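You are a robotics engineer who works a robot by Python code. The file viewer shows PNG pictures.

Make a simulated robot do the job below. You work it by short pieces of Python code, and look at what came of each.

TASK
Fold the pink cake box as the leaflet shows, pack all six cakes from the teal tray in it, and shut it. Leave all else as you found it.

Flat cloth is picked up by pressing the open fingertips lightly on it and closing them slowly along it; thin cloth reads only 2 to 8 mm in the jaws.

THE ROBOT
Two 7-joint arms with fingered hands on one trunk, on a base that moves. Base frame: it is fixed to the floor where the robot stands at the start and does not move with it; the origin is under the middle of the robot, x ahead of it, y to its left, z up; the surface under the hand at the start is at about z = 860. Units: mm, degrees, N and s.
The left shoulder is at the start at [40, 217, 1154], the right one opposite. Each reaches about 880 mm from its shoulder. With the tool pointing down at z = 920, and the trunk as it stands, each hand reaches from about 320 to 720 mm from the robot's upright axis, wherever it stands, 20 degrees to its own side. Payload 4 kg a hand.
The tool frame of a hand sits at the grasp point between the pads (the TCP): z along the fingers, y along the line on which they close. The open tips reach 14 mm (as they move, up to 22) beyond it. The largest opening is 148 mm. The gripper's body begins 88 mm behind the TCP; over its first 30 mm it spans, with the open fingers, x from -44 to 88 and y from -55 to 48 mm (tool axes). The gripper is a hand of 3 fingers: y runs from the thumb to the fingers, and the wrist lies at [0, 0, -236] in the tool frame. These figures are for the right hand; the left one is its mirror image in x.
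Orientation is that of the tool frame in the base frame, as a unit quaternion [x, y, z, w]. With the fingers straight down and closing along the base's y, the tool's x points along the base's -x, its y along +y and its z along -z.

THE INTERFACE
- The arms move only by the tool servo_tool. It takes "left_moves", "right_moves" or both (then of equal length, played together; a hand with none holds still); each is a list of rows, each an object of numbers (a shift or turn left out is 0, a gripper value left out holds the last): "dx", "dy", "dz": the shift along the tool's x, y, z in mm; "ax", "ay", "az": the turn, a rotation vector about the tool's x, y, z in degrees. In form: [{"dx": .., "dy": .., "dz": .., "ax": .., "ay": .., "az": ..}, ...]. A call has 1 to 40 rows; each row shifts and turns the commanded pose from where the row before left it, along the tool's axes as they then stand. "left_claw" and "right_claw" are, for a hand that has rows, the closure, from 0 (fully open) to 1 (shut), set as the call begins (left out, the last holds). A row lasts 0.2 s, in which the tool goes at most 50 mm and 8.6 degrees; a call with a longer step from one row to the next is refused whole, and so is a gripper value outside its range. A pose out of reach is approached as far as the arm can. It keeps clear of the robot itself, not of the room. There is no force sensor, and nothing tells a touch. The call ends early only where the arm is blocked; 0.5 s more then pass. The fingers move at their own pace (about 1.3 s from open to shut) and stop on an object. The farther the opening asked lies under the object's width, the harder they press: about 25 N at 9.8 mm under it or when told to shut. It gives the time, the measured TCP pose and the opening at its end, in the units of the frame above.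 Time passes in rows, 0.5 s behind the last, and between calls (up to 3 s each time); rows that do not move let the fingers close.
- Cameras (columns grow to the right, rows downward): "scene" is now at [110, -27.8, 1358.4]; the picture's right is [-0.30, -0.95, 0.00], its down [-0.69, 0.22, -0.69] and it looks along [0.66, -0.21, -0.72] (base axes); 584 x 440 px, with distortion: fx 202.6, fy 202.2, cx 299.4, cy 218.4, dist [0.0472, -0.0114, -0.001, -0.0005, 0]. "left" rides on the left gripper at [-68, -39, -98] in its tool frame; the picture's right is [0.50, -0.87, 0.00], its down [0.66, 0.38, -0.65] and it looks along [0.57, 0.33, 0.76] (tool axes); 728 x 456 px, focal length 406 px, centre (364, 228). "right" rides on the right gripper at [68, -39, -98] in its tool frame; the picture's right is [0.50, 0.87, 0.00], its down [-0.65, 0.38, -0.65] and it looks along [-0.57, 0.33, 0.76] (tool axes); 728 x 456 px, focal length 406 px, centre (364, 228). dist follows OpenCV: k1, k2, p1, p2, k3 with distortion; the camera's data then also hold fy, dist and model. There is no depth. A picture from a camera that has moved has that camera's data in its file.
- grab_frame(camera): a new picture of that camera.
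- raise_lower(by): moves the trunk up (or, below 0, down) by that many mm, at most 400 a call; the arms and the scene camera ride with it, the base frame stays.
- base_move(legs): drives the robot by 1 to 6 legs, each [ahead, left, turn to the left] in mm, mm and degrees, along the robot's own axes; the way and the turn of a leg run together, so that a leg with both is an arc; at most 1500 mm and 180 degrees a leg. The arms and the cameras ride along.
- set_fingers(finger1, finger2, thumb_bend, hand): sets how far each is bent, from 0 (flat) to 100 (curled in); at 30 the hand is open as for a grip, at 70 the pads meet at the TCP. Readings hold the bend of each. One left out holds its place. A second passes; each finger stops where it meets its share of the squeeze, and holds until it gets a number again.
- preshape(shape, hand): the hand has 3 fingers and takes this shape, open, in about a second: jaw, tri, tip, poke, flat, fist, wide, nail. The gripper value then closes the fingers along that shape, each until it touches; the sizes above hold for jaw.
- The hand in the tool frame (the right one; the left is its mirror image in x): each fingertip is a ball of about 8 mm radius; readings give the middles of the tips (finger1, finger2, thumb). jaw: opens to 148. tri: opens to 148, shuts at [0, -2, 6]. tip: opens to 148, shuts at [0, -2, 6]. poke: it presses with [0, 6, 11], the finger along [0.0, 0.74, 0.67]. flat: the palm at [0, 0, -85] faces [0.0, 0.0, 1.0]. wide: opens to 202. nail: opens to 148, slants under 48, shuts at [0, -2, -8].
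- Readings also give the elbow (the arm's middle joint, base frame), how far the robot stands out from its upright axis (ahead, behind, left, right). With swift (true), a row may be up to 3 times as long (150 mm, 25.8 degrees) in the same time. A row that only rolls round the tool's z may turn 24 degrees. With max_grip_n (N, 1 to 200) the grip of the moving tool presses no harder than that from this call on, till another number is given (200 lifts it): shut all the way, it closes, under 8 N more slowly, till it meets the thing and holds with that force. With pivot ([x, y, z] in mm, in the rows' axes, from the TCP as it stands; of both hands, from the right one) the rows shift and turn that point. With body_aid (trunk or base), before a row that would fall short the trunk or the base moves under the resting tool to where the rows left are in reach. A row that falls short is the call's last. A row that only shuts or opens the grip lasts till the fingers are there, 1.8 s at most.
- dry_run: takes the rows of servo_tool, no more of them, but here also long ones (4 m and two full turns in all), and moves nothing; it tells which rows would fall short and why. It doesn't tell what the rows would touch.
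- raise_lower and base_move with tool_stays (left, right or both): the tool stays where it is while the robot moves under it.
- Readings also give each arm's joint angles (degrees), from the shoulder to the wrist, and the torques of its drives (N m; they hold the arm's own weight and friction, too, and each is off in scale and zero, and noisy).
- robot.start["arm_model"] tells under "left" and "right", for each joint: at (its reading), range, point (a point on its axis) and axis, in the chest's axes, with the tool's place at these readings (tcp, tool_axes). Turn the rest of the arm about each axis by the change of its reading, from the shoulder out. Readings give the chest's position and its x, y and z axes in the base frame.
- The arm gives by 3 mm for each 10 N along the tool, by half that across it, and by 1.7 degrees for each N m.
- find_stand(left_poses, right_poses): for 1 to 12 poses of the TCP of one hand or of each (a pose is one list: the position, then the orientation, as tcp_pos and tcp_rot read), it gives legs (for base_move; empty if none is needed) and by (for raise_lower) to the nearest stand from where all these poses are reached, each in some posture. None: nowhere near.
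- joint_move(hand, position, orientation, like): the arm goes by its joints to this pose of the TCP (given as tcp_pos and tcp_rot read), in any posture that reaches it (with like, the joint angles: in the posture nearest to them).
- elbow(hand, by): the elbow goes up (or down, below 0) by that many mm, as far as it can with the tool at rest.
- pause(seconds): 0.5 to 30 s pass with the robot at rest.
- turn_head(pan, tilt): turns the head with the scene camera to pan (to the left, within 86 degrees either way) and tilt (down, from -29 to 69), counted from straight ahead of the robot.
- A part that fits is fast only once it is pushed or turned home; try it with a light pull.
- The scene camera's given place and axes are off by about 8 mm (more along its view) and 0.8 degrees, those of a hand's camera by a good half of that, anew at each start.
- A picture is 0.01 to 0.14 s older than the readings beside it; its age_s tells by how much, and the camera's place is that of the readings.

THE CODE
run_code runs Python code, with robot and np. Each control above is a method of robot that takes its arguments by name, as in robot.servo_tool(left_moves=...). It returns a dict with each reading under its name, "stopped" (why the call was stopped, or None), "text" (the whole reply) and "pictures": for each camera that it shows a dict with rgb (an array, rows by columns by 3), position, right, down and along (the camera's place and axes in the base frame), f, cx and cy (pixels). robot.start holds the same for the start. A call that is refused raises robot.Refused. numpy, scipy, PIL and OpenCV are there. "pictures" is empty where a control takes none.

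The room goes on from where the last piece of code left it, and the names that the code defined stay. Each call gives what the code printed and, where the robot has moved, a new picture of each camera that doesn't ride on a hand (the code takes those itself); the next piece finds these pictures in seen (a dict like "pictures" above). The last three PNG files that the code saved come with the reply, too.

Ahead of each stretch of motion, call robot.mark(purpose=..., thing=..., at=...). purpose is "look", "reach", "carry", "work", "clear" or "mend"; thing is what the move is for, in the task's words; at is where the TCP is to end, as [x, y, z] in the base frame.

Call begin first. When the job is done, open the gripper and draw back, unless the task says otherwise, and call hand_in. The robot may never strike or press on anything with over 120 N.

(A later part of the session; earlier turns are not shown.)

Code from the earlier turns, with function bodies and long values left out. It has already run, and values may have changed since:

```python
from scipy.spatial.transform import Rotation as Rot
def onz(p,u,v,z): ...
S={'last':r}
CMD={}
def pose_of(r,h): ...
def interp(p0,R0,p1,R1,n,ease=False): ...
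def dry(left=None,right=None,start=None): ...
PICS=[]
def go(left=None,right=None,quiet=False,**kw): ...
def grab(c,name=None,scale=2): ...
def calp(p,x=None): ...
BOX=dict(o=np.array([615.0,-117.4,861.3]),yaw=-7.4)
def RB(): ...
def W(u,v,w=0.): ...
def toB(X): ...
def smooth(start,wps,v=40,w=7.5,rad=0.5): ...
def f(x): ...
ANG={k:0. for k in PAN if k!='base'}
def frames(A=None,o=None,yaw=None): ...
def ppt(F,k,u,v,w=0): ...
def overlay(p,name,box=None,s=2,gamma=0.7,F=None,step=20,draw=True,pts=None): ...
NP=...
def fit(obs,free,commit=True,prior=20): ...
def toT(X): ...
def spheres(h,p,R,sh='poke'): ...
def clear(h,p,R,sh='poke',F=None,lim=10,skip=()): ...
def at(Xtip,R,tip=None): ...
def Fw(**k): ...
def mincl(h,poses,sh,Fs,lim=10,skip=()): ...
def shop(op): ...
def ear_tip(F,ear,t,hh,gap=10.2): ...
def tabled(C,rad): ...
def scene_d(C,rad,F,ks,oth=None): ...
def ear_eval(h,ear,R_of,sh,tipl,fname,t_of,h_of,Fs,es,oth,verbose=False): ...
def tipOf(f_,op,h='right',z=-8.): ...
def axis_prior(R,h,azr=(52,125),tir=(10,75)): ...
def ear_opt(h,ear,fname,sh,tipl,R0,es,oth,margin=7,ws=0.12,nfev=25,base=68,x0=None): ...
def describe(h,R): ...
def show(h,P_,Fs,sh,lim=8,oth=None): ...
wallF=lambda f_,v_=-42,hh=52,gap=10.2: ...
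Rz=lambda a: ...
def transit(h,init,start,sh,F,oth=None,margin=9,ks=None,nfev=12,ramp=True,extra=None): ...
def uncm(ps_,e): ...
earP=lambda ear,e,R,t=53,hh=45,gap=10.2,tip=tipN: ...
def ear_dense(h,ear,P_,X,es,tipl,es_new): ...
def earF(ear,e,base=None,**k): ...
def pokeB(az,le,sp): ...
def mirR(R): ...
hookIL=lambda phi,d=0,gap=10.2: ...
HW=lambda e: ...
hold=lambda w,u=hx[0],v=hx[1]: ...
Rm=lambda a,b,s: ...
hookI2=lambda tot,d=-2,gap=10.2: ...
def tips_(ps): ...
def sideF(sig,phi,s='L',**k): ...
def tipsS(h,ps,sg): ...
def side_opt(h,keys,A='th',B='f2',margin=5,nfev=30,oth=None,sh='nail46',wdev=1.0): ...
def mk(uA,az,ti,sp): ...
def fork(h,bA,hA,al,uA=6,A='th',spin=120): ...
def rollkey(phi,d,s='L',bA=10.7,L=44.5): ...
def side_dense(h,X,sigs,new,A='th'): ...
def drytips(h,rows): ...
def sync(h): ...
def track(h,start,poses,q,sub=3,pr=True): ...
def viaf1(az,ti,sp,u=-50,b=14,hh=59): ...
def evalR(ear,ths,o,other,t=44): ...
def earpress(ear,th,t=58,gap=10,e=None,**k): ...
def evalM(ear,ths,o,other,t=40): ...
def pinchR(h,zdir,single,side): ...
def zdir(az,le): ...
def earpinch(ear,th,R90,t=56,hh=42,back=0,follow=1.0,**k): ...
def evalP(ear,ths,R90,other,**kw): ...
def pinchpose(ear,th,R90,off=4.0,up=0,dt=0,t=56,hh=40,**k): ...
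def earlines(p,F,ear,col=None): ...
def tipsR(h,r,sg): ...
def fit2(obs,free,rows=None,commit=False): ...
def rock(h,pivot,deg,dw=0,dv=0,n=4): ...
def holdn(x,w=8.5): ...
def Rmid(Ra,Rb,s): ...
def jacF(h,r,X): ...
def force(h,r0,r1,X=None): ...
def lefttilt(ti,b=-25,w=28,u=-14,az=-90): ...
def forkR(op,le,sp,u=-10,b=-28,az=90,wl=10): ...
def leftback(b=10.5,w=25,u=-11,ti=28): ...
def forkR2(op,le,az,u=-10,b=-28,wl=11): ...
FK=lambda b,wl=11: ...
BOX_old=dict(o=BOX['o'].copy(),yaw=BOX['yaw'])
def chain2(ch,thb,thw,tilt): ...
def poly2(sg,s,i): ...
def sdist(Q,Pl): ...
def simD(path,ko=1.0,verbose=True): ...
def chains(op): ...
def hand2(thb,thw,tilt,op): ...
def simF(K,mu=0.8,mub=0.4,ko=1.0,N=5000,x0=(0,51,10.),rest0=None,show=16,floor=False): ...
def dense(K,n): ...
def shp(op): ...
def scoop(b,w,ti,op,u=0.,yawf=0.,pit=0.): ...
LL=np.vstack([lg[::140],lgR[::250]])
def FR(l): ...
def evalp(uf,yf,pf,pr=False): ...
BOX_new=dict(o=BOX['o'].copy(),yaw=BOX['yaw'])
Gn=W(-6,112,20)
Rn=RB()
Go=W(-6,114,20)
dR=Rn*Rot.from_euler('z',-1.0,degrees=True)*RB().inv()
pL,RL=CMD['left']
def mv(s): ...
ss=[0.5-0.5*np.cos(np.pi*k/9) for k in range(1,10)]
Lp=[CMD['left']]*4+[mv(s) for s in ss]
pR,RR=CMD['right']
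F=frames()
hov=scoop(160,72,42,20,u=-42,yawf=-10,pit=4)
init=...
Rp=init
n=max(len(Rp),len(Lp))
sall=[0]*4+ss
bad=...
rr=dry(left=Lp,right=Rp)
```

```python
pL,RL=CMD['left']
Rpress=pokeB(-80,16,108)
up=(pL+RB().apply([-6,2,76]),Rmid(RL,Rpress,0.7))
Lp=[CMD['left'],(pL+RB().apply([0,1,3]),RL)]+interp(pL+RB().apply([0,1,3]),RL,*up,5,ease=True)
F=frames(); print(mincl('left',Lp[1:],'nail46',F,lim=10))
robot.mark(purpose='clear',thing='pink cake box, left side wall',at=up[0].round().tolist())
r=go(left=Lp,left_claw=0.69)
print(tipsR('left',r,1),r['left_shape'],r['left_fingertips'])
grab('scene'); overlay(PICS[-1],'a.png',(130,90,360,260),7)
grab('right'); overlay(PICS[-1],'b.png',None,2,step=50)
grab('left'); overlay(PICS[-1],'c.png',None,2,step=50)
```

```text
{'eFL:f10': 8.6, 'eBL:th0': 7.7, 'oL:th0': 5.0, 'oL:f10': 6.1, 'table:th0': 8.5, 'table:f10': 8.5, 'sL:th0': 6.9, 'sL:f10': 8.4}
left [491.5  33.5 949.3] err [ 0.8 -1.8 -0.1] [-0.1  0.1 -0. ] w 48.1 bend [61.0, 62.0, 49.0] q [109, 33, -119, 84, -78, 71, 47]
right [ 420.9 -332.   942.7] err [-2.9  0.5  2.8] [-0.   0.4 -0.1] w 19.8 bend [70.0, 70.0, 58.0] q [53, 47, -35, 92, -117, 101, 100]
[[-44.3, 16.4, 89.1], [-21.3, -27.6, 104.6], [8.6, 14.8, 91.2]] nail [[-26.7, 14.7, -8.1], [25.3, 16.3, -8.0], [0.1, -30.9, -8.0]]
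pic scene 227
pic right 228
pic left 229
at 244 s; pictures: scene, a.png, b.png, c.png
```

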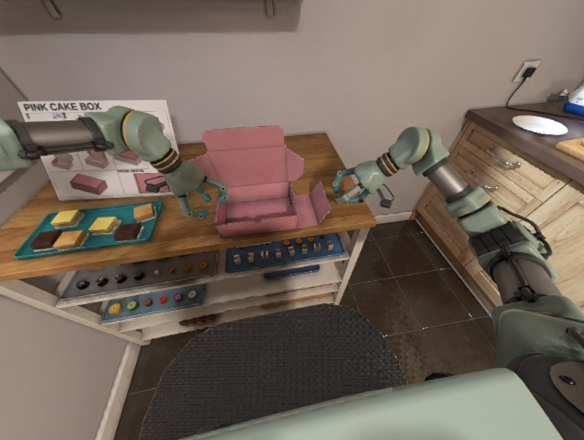

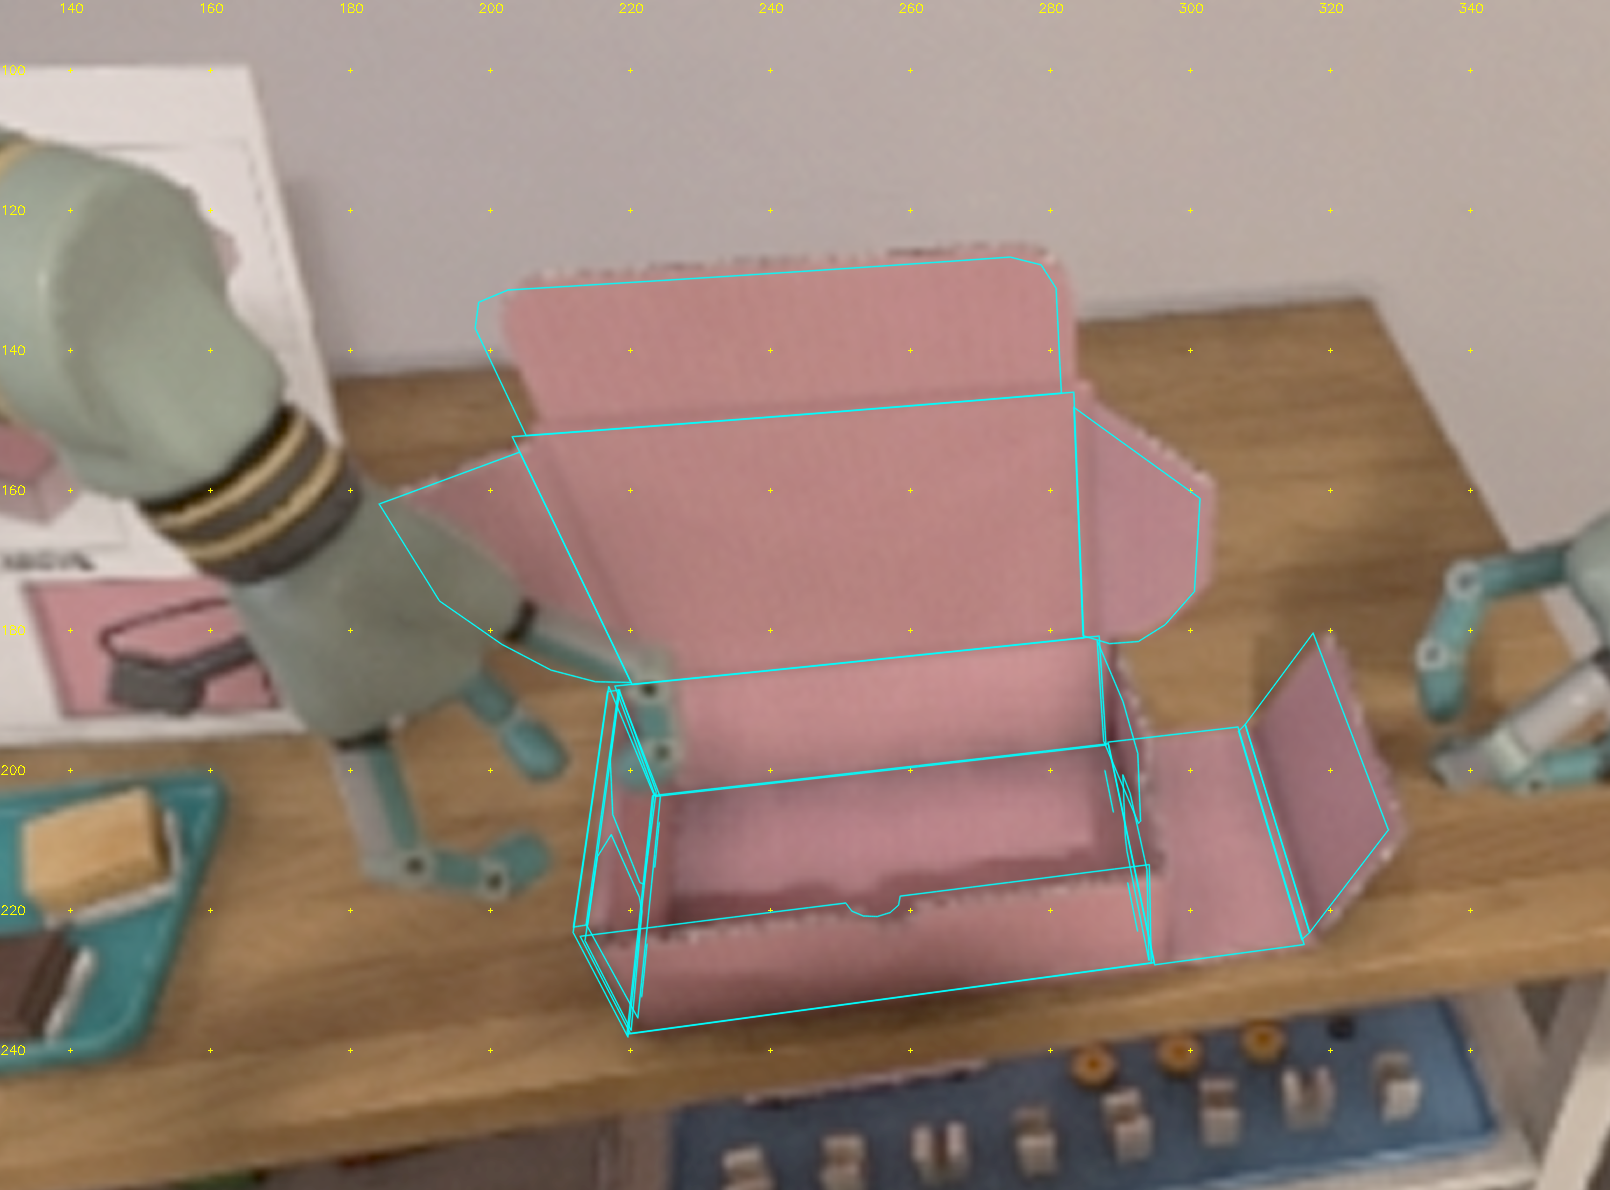

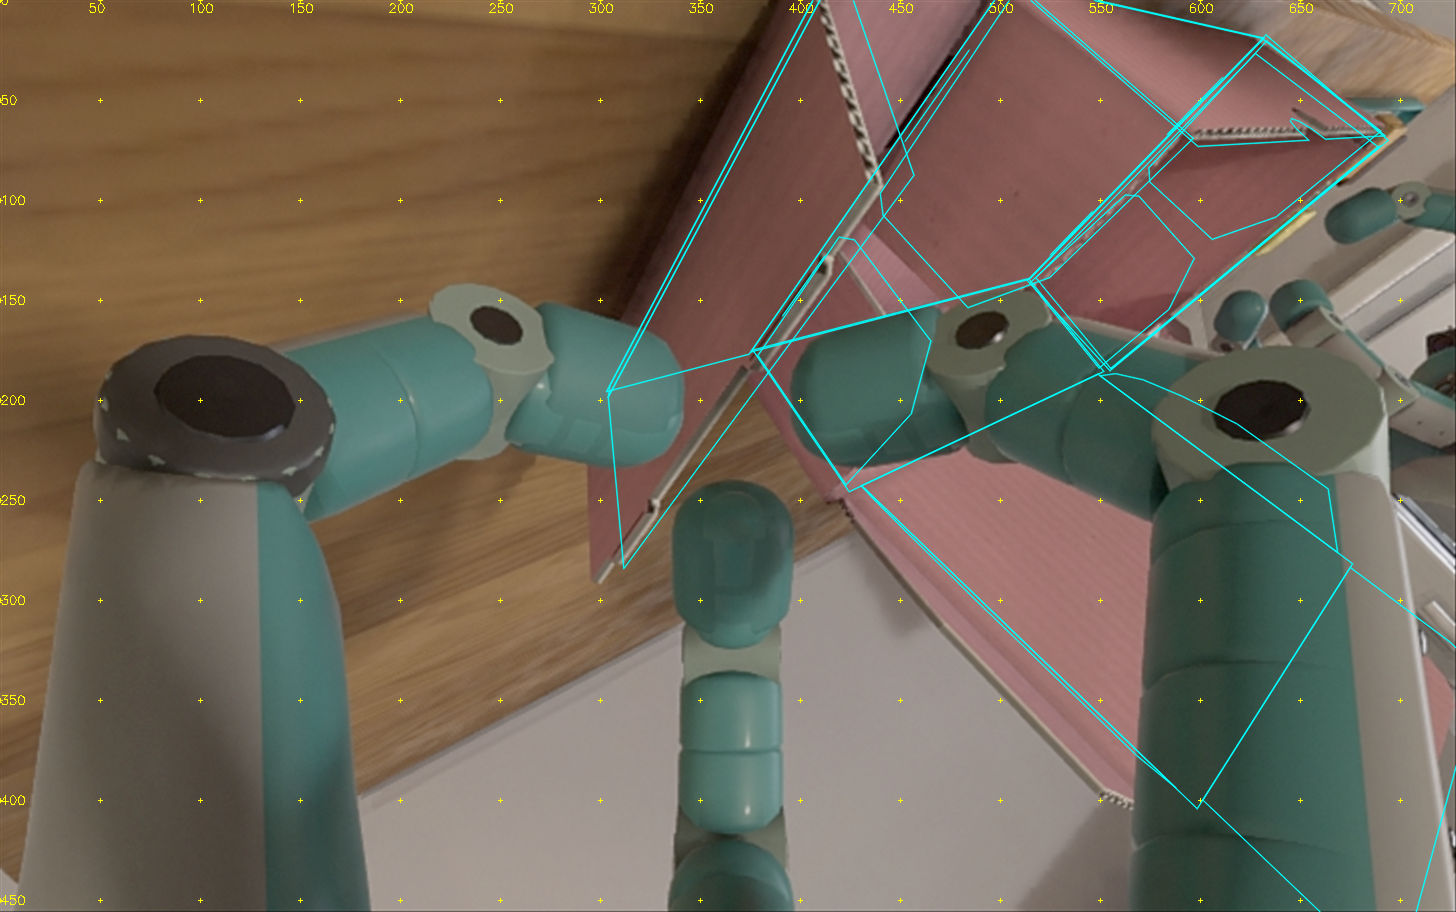

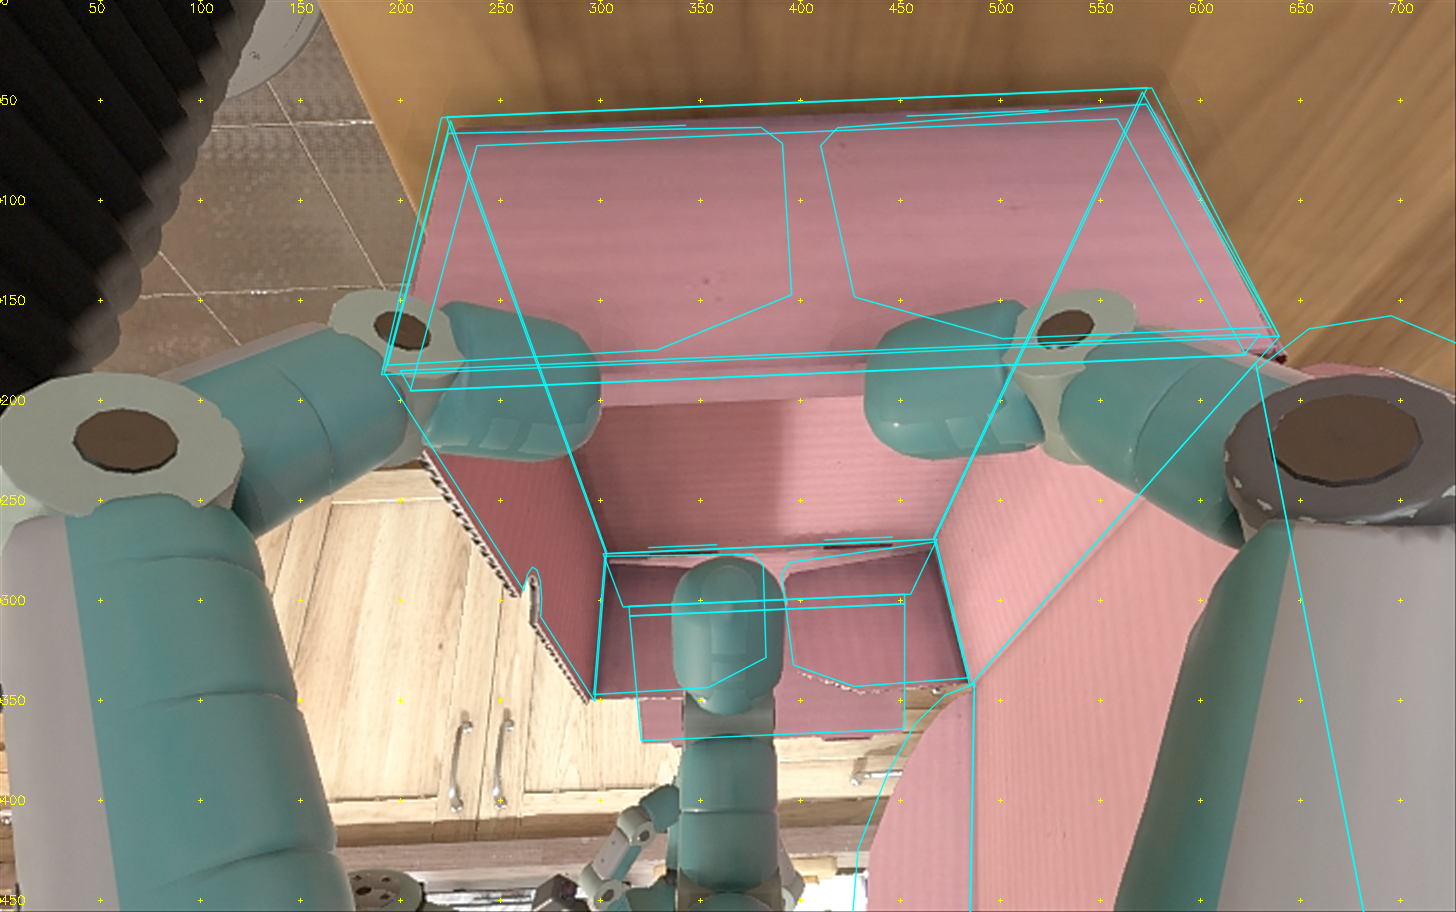

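```python
print(NP.keys())
overlay(PICS[229],'a.png',(240,240,520,400),6,step=10,draw=False)
overlay(PICS[228],'b.png',(280,0,720,310),4,step=20,draw=False)
overlay(PICS[229],'c.png',(180,30,680,230),3,step=20,draw=False)
```

```text
dict_keys(['FL', 'FR', 'BL', 'BR', 'sLFf', 'sLFb', 'sLBf', 'sLBb', 'sRFf', 'sRFb', 'sRBf', 'sRBb', 'FWl', 'FWr', 'nL', 'nR', 'lidL', 'lidR', 'lidFL', 'lidFR', 'LFEa', 'LFEb', 'LFEc', 'LBEa', 'LBEb', 'LBEc', 'LIf', 'LIb', 'LOf', 'LOb', 'Lfa', 'Lfb', 'RFEa', 'RFEb', 'RFEc', 'RBEa', 'RBEb', 'RBEc', 'RIf', 'RIb', 'ROf', 'ROb', 'Rfa', 'Rfb'])
at 244 s; pictures: a.png, b.png, c.png
```

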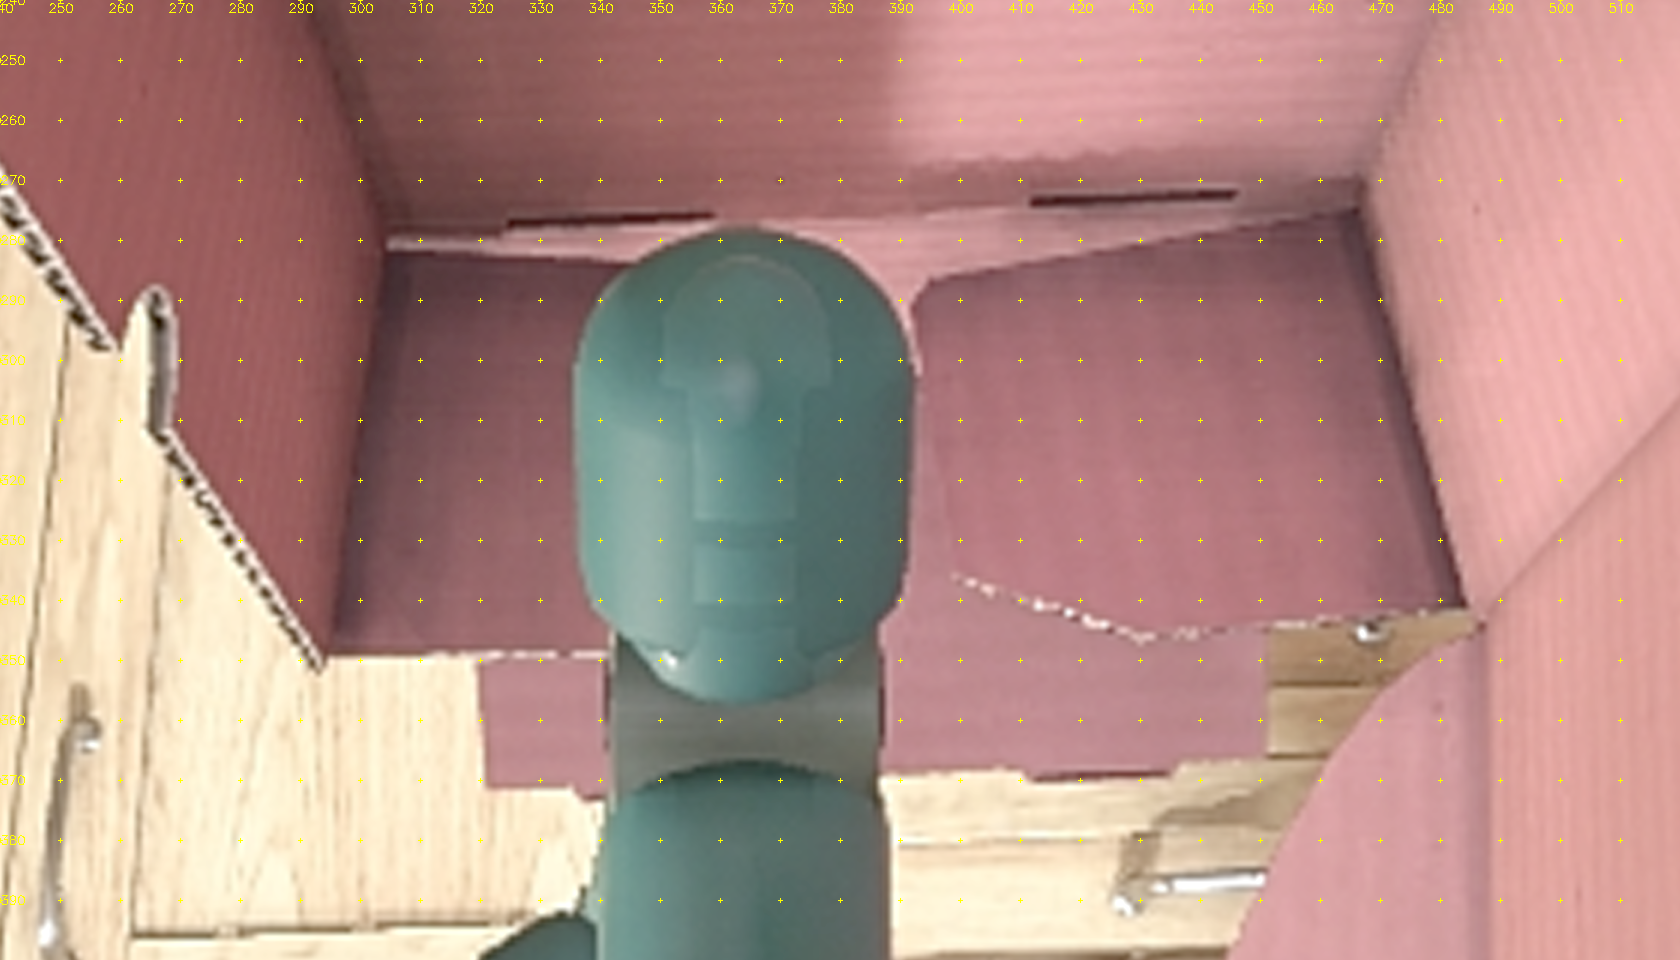

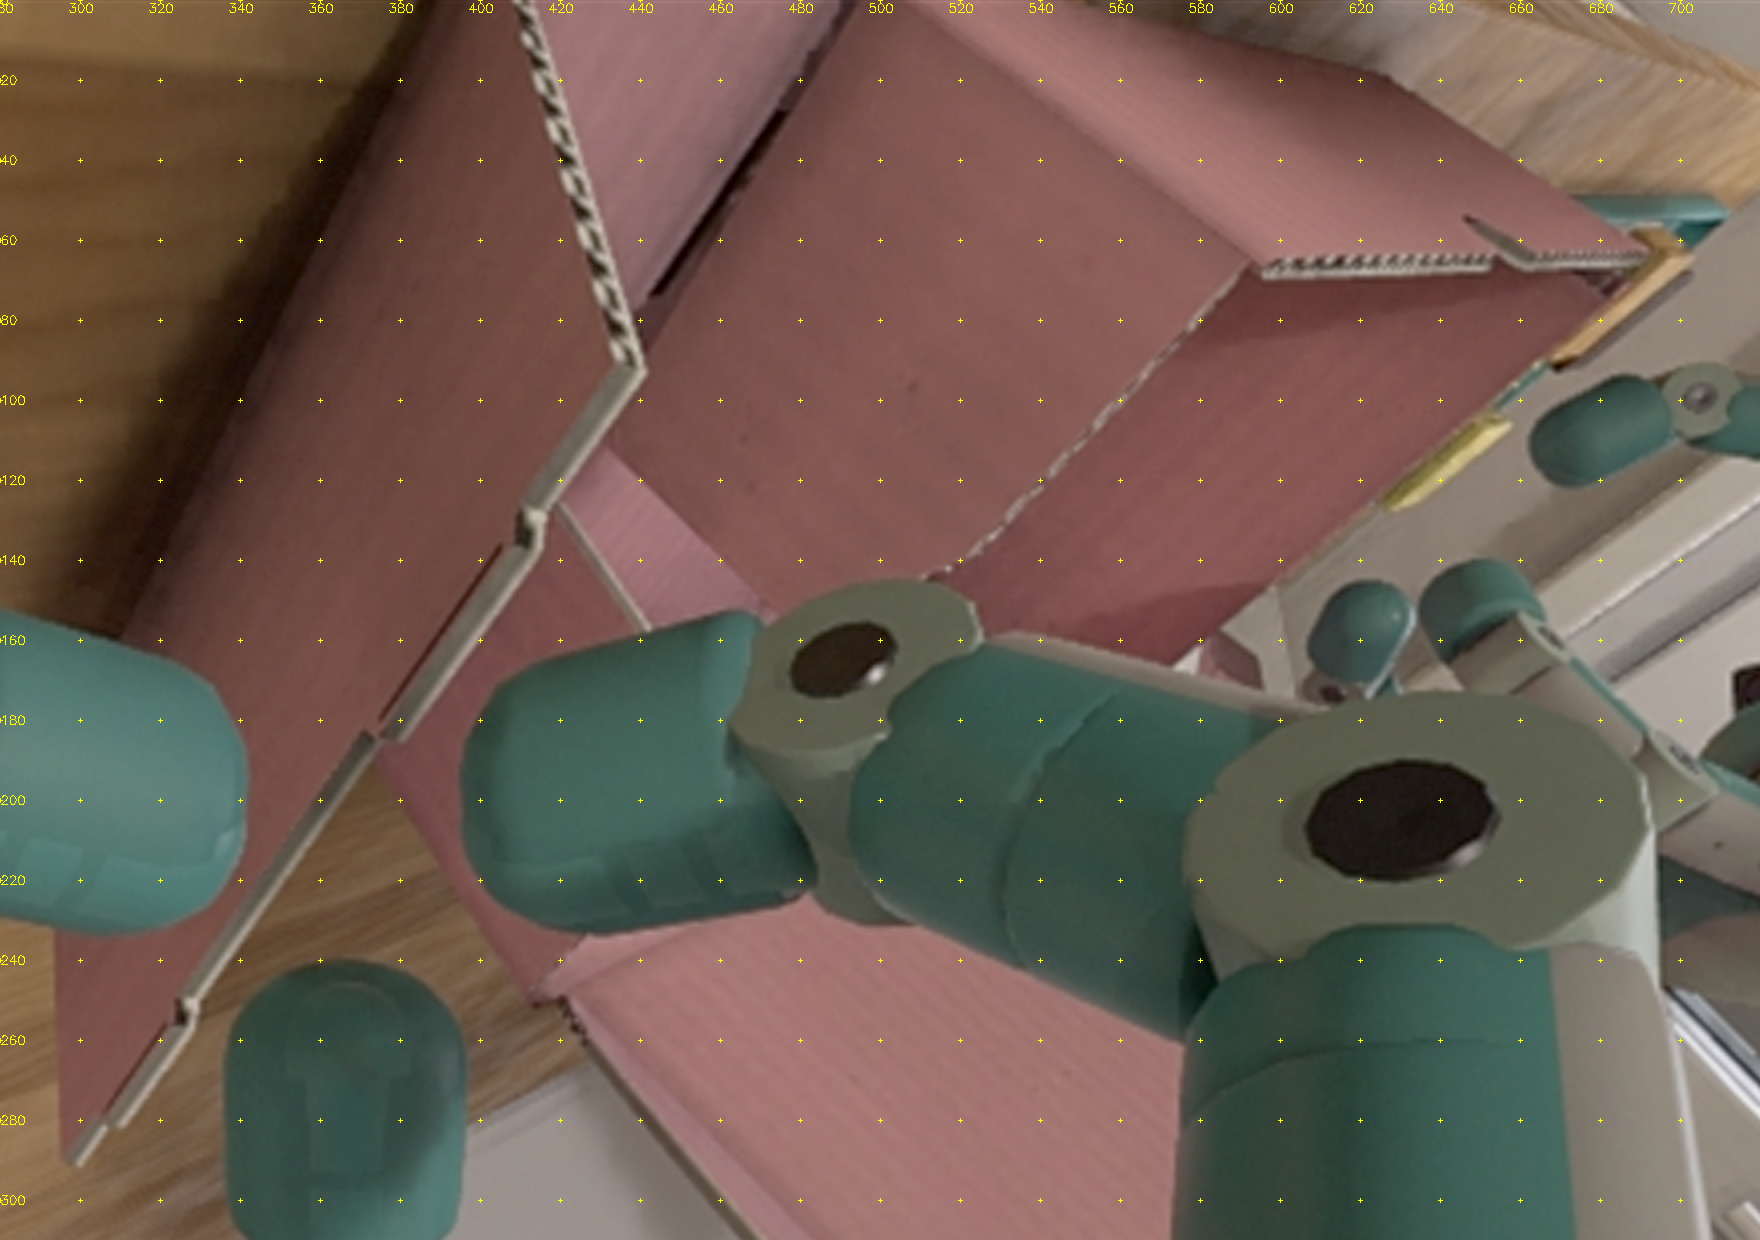

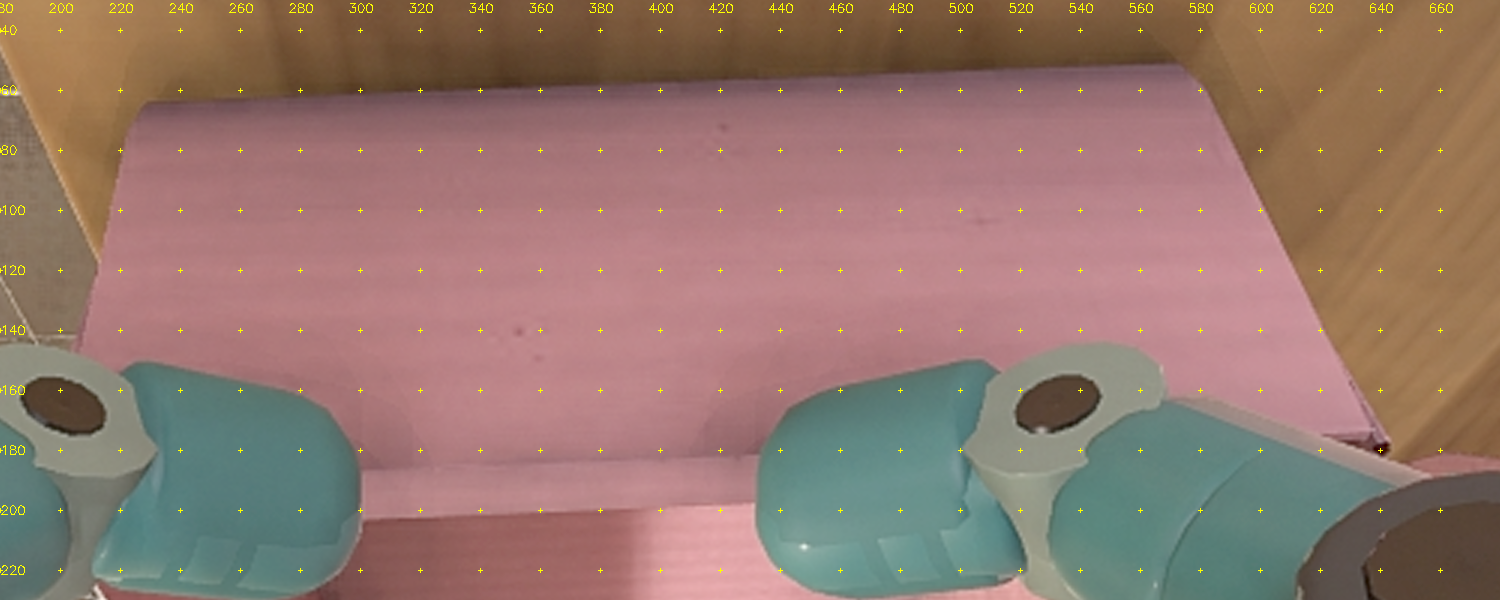

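```python
print({k:NP[k] for k in ['FR','BR','sRFf','sRFb','sRBf','sRBb','FWr','FWl','nL','nR','lidR','RBEa','RBEb','RBEc','RIf','RIb','Rfa','Rfb']})
obs={229:{'sRFf':(324.5,277.5),'sRFb':(359,276),'sRBf':(411.7,273.7),'sRBb':(446,272),'FWr':(293.7,351),('base',-76,-116):(304,279),('base',76,-116):(467,271.5),('B',144.5,-114.7):(487,343.5),
  ('eBR',139,-162):(430,346.3),('eBR',126.5,-186.5):(398,335.5),('eBR',84,-186.4):(392,291),'RIf':(321,371.3),'RIb':(451.3,366.3),('oL',-77.3,116,-1.7):(228,64),('oL',77.3,116,-1.7):(575,51.5),'nR':(266,311),'nL':(258,298.5)},
 228:{'RIf':(441,92.5),'RIb':(300.5,291),'FWr':(596,68.5),'FWl':(693,64.5),('B',144.5,-114.7):(416,249),('F',-76,114.7,-1.7):(627,19),('eFR',-139,-162):(518,142),('eFR',-141.5,-114):(591.5,66),'nR':(652.5,66),'nL':(662,66.5)},
 227:{'FWl':(214.3,225),'FWr':(296.3,214.6),('F',-76,114.7,-1.7):(220,237.5),'RIf':(331,208),'RIb':(320,180.5),'ROf':(317,225),'lidR':(285.5,144.5),'Rfb':(303.5,159)}}
fit(obs,['x','y','yaw','F','B','eFR','eBR','lid','iR','fR']);
print(toT(BOX['o']).round(1))
overlay(PICS[229],'a.png',None,2,step=50)
overlay(PICS[228],'b.png',None,2,step=50)
overlay(PICS[227],'c.png',(130,90,360,260),7)
```

```text
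{'FR': ('base', -78, -115.3), 'BR': ('base', 78, -115.3), 'sRFf': ('base', -56, -111.4), 'sRFb': ('base', -24.5, -111.4), 'sRBf': ('base', 24.5, -111.4), 'sRBb': ('base', 56, -111.4), 'FWr': ('F', -144, -114.7), 'FWl': ('F', -144, 114.7), 'nL': ('F', -144, 10.8), 'nR': ('F', -144, -10.8), 'lidR': ('B', 145, -107.4), 'RBEa': ('eBR', 126.5, -186.5), 'RBEb': ('eBR', 139, -162), 'RBEc': ('eBR', 84, -186.4), 'RIf': ('iR', -70.5, -258), 'RIb': ('iR', 70.5, -258), 'Rfa': ('fR', 265, -166), 'Rfb': ('fR', 210, -166)}
res [0.6, -0.5, 0.4, -0.5, 0.4, -0.5, 0.3, -0.4, 0.7, 0.4, 0.5, 0.0, 0.1, 0.2, -0.0, 0.3, 0.1, -0.2, 0.6, 0.1, 0.1, -0.1, 0.5, -0.2, 0.3, -0.5, -0.2, 1.0, 0.2, 0.3, 1.0, 0.0, 1.0, 0.1, 0.0, -0.8, 0.0, -0.9, 0.9, 0.1, 0.1, 0.4, 0.4, 0.5, 0.7, -0.2, 0.0, -0.4, 1.6, -0.4, 1.0, 0.3, 0.5, 0.0, 0.7, -1.0, -0.1, -0.8, 2.0, -0.2, -0.7, 0.0, -0.6, -0.5, 0.9, -0.7, 0.9, 35.6, -1.1, 0.6]
[496.2 -88.3 861.8] -7.36 {'F': np.float64(84.8), 'eFL': 90, 'eFR': np.float64(77.7), 'B': np.float64(85.4), 'eBL': 90, 'eBR': np.float64(84.0), 'lid': np.float64(-12.0), 'fR': np.float64(0.2), 'oL': 89, 'sL': 88, 'iL': 92, 'sR': np.float64(51.2), 'iR': np.float64(9.0)}
[-122.4   14.1    0. ]
at 244 s; pictures: a.png, b.png, c.png
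```

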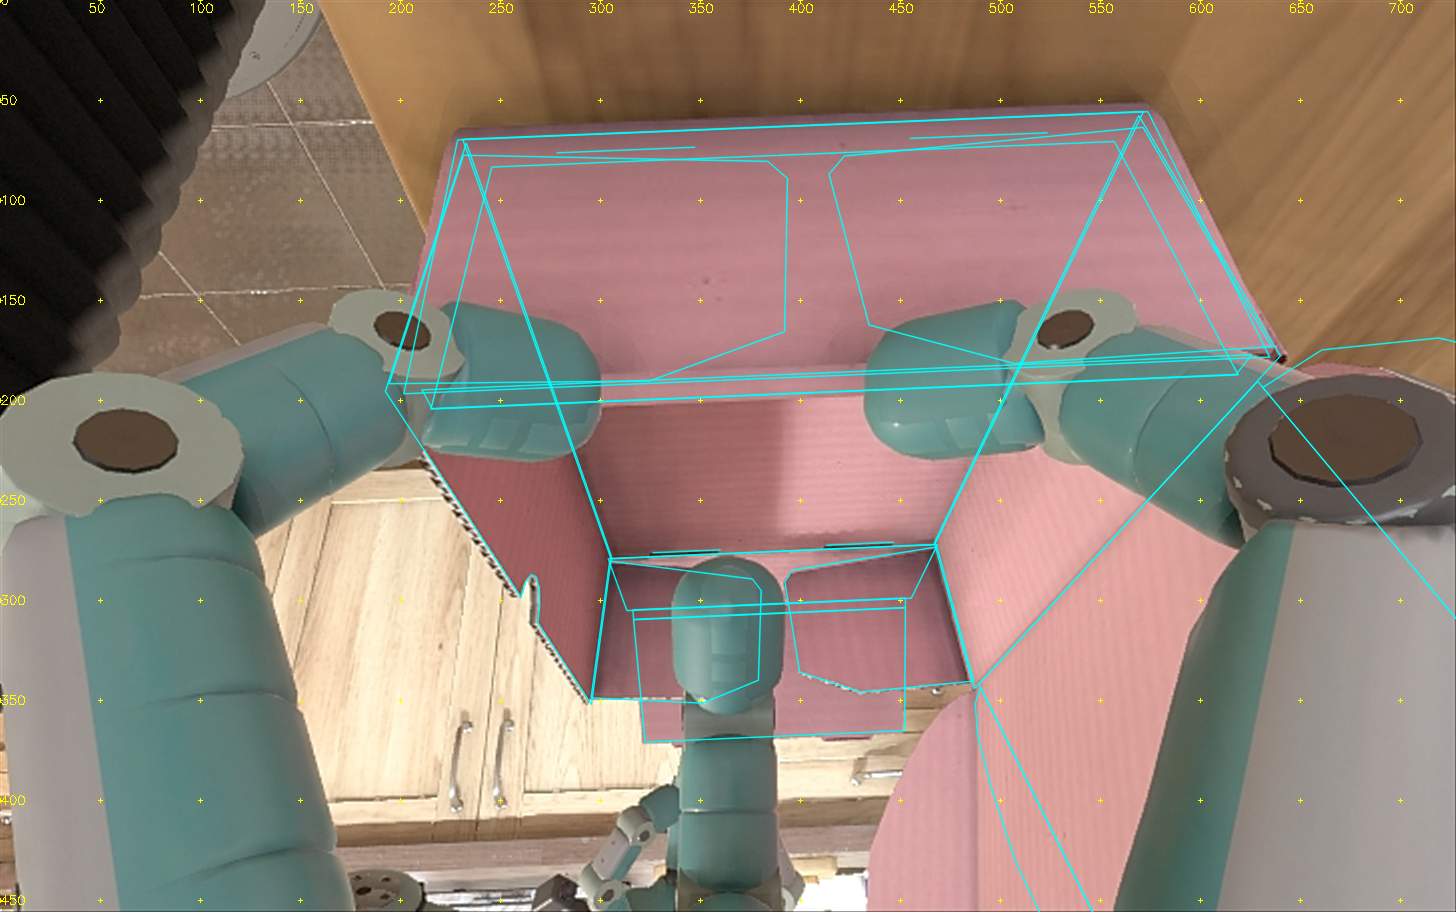

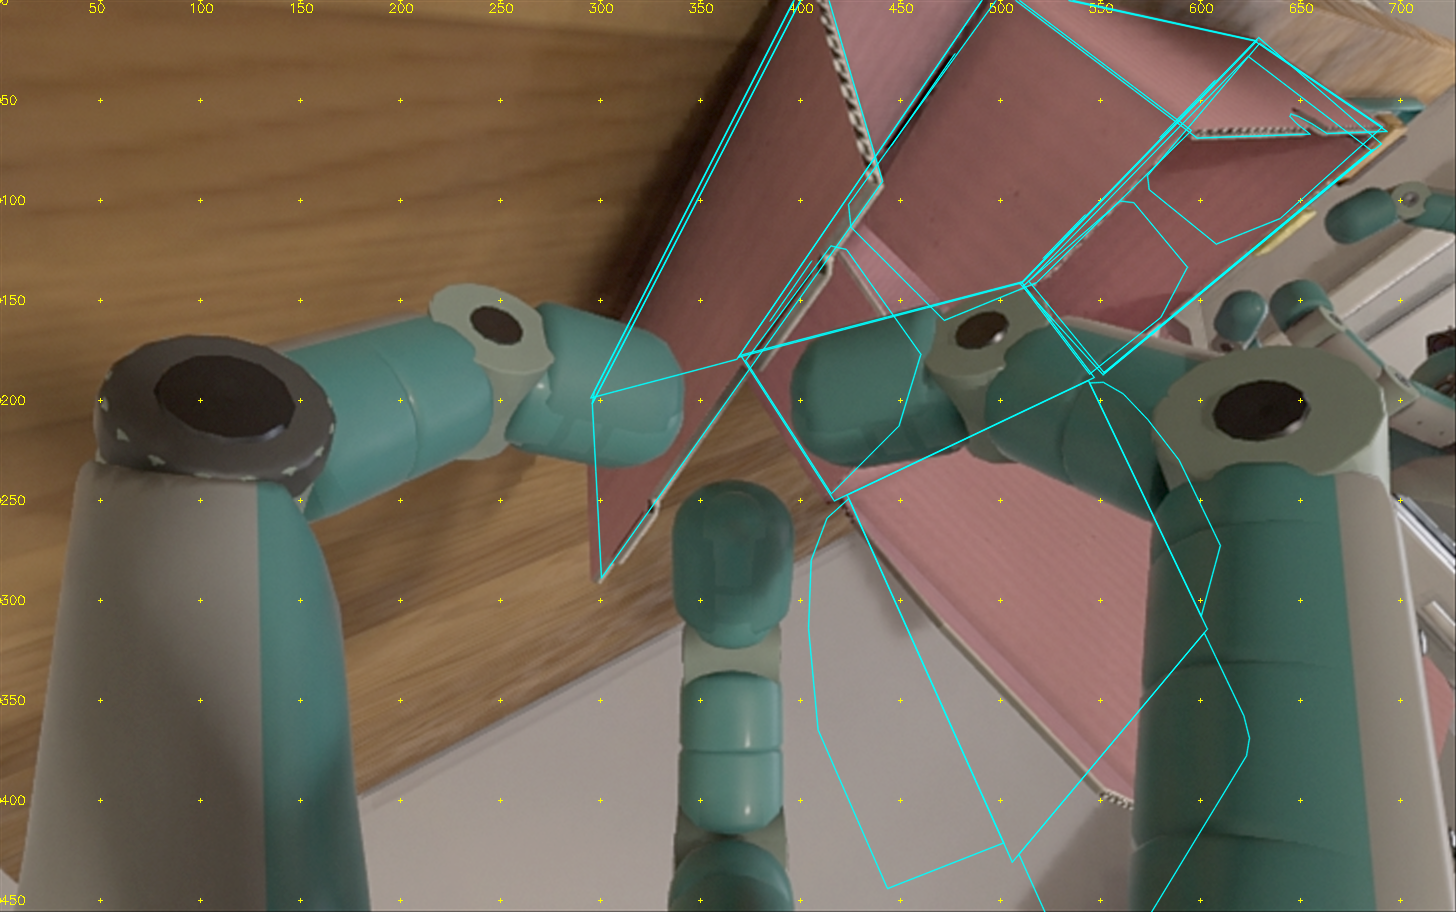

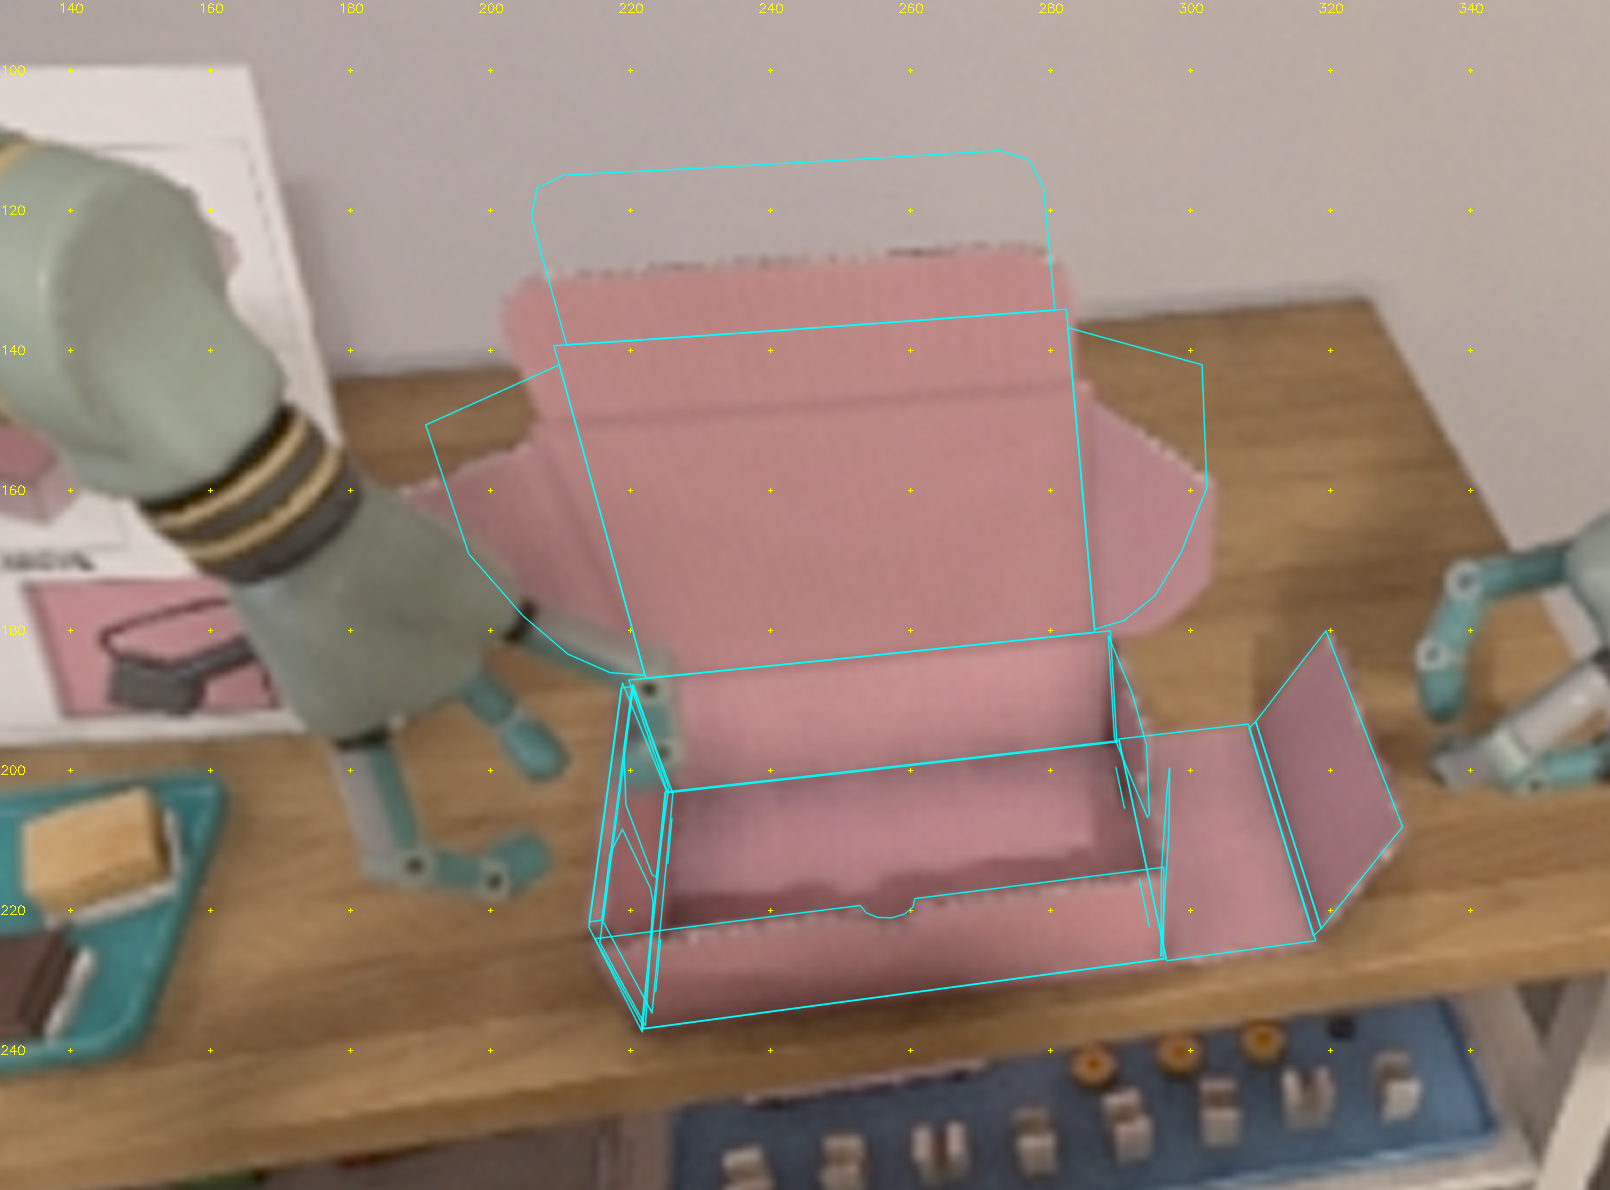

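```python
ANG.update(lid=15,fR=38)
o=obs[227]; o['lidFR']=o.pop('lidR'); o['Rfa']=o.pop('Rfb')
fit(obs,['x','y','yaw','F','B','eFR','eBR','lid','iR','fR']);
F=frames()
print(toB(onz(calp(PICS[229]),365,185,861.8+71.5)).round(1),toB(onz(calp(PICS[229]),365,201,861.8+72)).round(1))
EL=np.array([0.3,-1.5,0.8])
PAIR=np.array([-2.5,-2.5,-9.])
def pressL(w,b=-2.2,u=-14): return at(W(u,116+b,w)-EL,pokeB(-84,15,114),PAIR)
HL=lambda w: at(W(-6,22,w)-EL,pokeB(-75,14,100),np.array([0,0,-8.5]))
print(describe('left',CMD['left'][1]),toB(CMD['left'][0]).round(),toB(pressL(81)[0]).round())
print(clear('left',*pressL(81),'nail0',F=F,lim=14)); print(clear('left',*HL(10),'nail0',F=F,lim=20))
p1=interp(*CMD['left'],*pressL(94),3,ease=True)+[pressL(92)]+interp(*pressL(92),*pressL(72),3,ease=True)
print(mincl('left',p1[:3],'nail46',F,lim=12))
dry(left=p1+[HL(60),HL(0)])
```

```text
res [0.6, -0.5, 0.4, -0.5, 0.4, -0.5, 0.3, -0.4, 0.7, 0.4, 0.5, 0.0, 0.1, 0.2, -0.2, 0.3, -0.1, -0.2, 0.5, 0.1, 0.1, -0.1, 0.5, -0.2, 0.3, -0.5, -0.2, 1.1, 0.1, 0.4, 1.0, 0.1, 1.0, 0.1, 0.0, -0.8, -0.0, -0.9, 0.9, 0.1, 0.1, 0.4, 0.4, 0.4, 0.7, -0.2, 0.0, -0.4, 1.6, -0.4, 1.0, 0.3, 0.5, 0.0, 0.7, -1.0, -0.1, -0.8, 2.0, -0.2, -0.7, 0.0, -0.6, -0.5, 0.9, -0.7, -0.9, 0.2, -0.1, -0.1]
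[496.2 -88.4 861.8] -7.37 {'F': np.float64(84.8), 'eFL': 90, 'eFR': np.float64(77.8), 'B': np.float64(85.7), 'eBL': 90, 'eBR': np.float64(83.4), 'lid': np.float64(14.9), 'fR': np.float64(35.9), 'oL': 89, 'sL': 88, 'iL': 92, 'sR': np.float64(51.2), 'iR': np.float64(9.1)}
[-19.2 122.3  71.5] [-19.3 113.4  72. ]
(-84, 19, 113) [-21. 122.  88.] [-15. 110.  72.]
{'eFL:th0': 12.2, 'eFL:f10': 6.8, 'eFL:f11': 13.3, 'oL:th0': 1.0, 'oL:th1': 10.2, 'oL:f10': 0.6, 'oL:f11': 9.0, 'oL:f20': 9.5, 'sL:th0': 0.2, 'sL:th1': 10.0, 'sL:f10': -0.1, 'sL:f11': 8.8, 'sL:f20': 5.1, 'iL:th0': 1.4, 'iL:th1': 13.9, 'iL:f10': 1.1, 'iL:f11': 12.9, 'iL:f20': 5.3}
{'base:th0': 0.4, 'base:th1': 8.3, 'base:f10': -0.8, 'base:f11': 4.2, 'base:f20': 2.5, 'base:f21': 15.8, 'eFL:cam': 16.2, 'eBL:cam': 19.5, 'tuck:wrist': 15.0, 'oL:cam': 4.5, 'sL:cam': 4.5, 'iL:cam': 9.1, 'table:th0': 2.1, 'table:th1': 10.0, 'table:f10': 0.9, 'table:f11': 5.9, 'table:f20': 4.2, 'table:f21': 17.5}
{'oL:f10': 11.4, 'sL:f10': 11.1}
every row is in reach
left fingertips at the last pose, as now bent (base frame): [[470.0, -45.0, 855.0], [485.0, -94.0, 868.0], [522.0, -56.0, 859.0]]
at 244 s; pictures: scene
```

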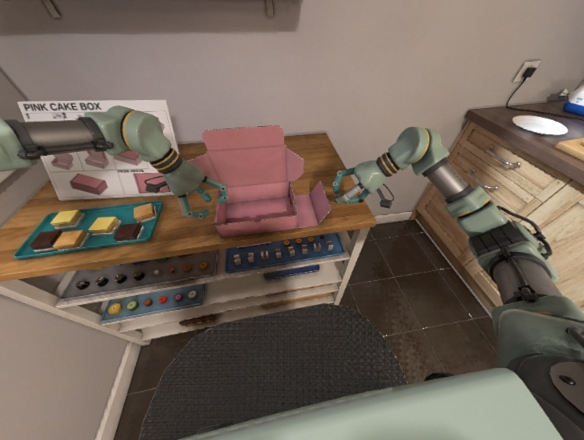

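```python
def pressL(w,b=-1.2,u=-14): return at(W(u,116+b,w)-EL,pokeB(-80,13,110),PAIR)
HL=lambda w: at(W(-8,21,w)-EL,pokeB(-55,7,82),np.array([0,0,-8.5]))
print(clear('left',*HL(10),'nail0',F=F,lim=20),mincl('left',[HL(9)],'nail0',[Fw(oR=88,sR=s_,iR=i_) for s_,i_ in ((62,18),(68,24),(75,28),(82,34))],lim=20))
p1=interp(*CMD['left'],*pressL(92),3,ease=True)+[pressL(89)]+interp(*pressL(89),*pressL(70),3,ease=True)
r0=S['last']
robot.mark(purpose='work',thing='pink cake box, left side wall (press its top down)',at=pressL(79)[0].round().tolist())
r=go(left=p1,left_claw=1.0)
print(tipsR('left',r,1)); force('left',r0,r)
grab('left'); overlay(PICS[-1],'a.png',None,2,step=50,draw=False)
grab('right'); overlay(PICS[-1],'b.png',(500,20,728,200),7,step=20,draw=False)
```

```text
{'base:th0': 0.8, 'base:th1': 10.1, 'base:f10': -0.2, 'base:f11': 6.5, 'base:f20': 1.5, 'base:f21': 12.3, 'F:f11': 18.6, 'F:f12': 18.6, 'tuck:wrist': 17.7, 'oL:cam': 12.2, 'sL:cam': 11.8, 'iL:cam': 13.4, 'table:th0': 2.5, 'table:th1': 11.8, 'table:f10': 1.5, 'table:f11': 8.2, 'table:f20': 3.2, 'table:f21': 14.0} {'base:th0': -0.2, 'base:th1': 9.1, 'base:f10': -1.2, 'base:f11': 5.5, 'base:f20': 0.5, 'base:f21': 11.3, 'F:f11': 18.5, 'F:f12': 18.5, 'tuck:wrist': 17.8, 'oL:cam': 11.2, 'sL:cam': 10.8, 'iL:cam': 12.4, 'table:th0': 1.5, 'table:th1': 10.8, 'table:f10': 0.5, 'table:f11': 7.2, 'table:f20': 2.2, 'table:f21': 13.0, 'iR:f22': 17.4, 'iR:f21': 17.4}
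left [495.   23.2 931.2] err [-0.4 -0.4  8.2] [-0.  -0.3  0. ] w 0.1 bend [75.0, 73.0, 63.0] q [108, 28, -121, 82, -81, 70, 53]
right [ 420.3 -330.7  942.5] err [-3.5  1.8  2.6] [-0.   0.4 -0.1] w 19.8 bend [70.0, 70.0, 58.0] q [53, 46, -35, 92, -117, 101, 100]
[[-21.1, -0.6, 77.5], [-15.6, -13.3, 77.1], [-8.7, 0.5, 76.4]]
left pushes with (box frame) [  0.3  -1.6 -13. ] res [ 0.77  0.51 -0.81 -0.16  0.22 -0.13 -0.02]
pic left 230
pic right 231
at 246 s; pictures: scene, a.png, b.png
```

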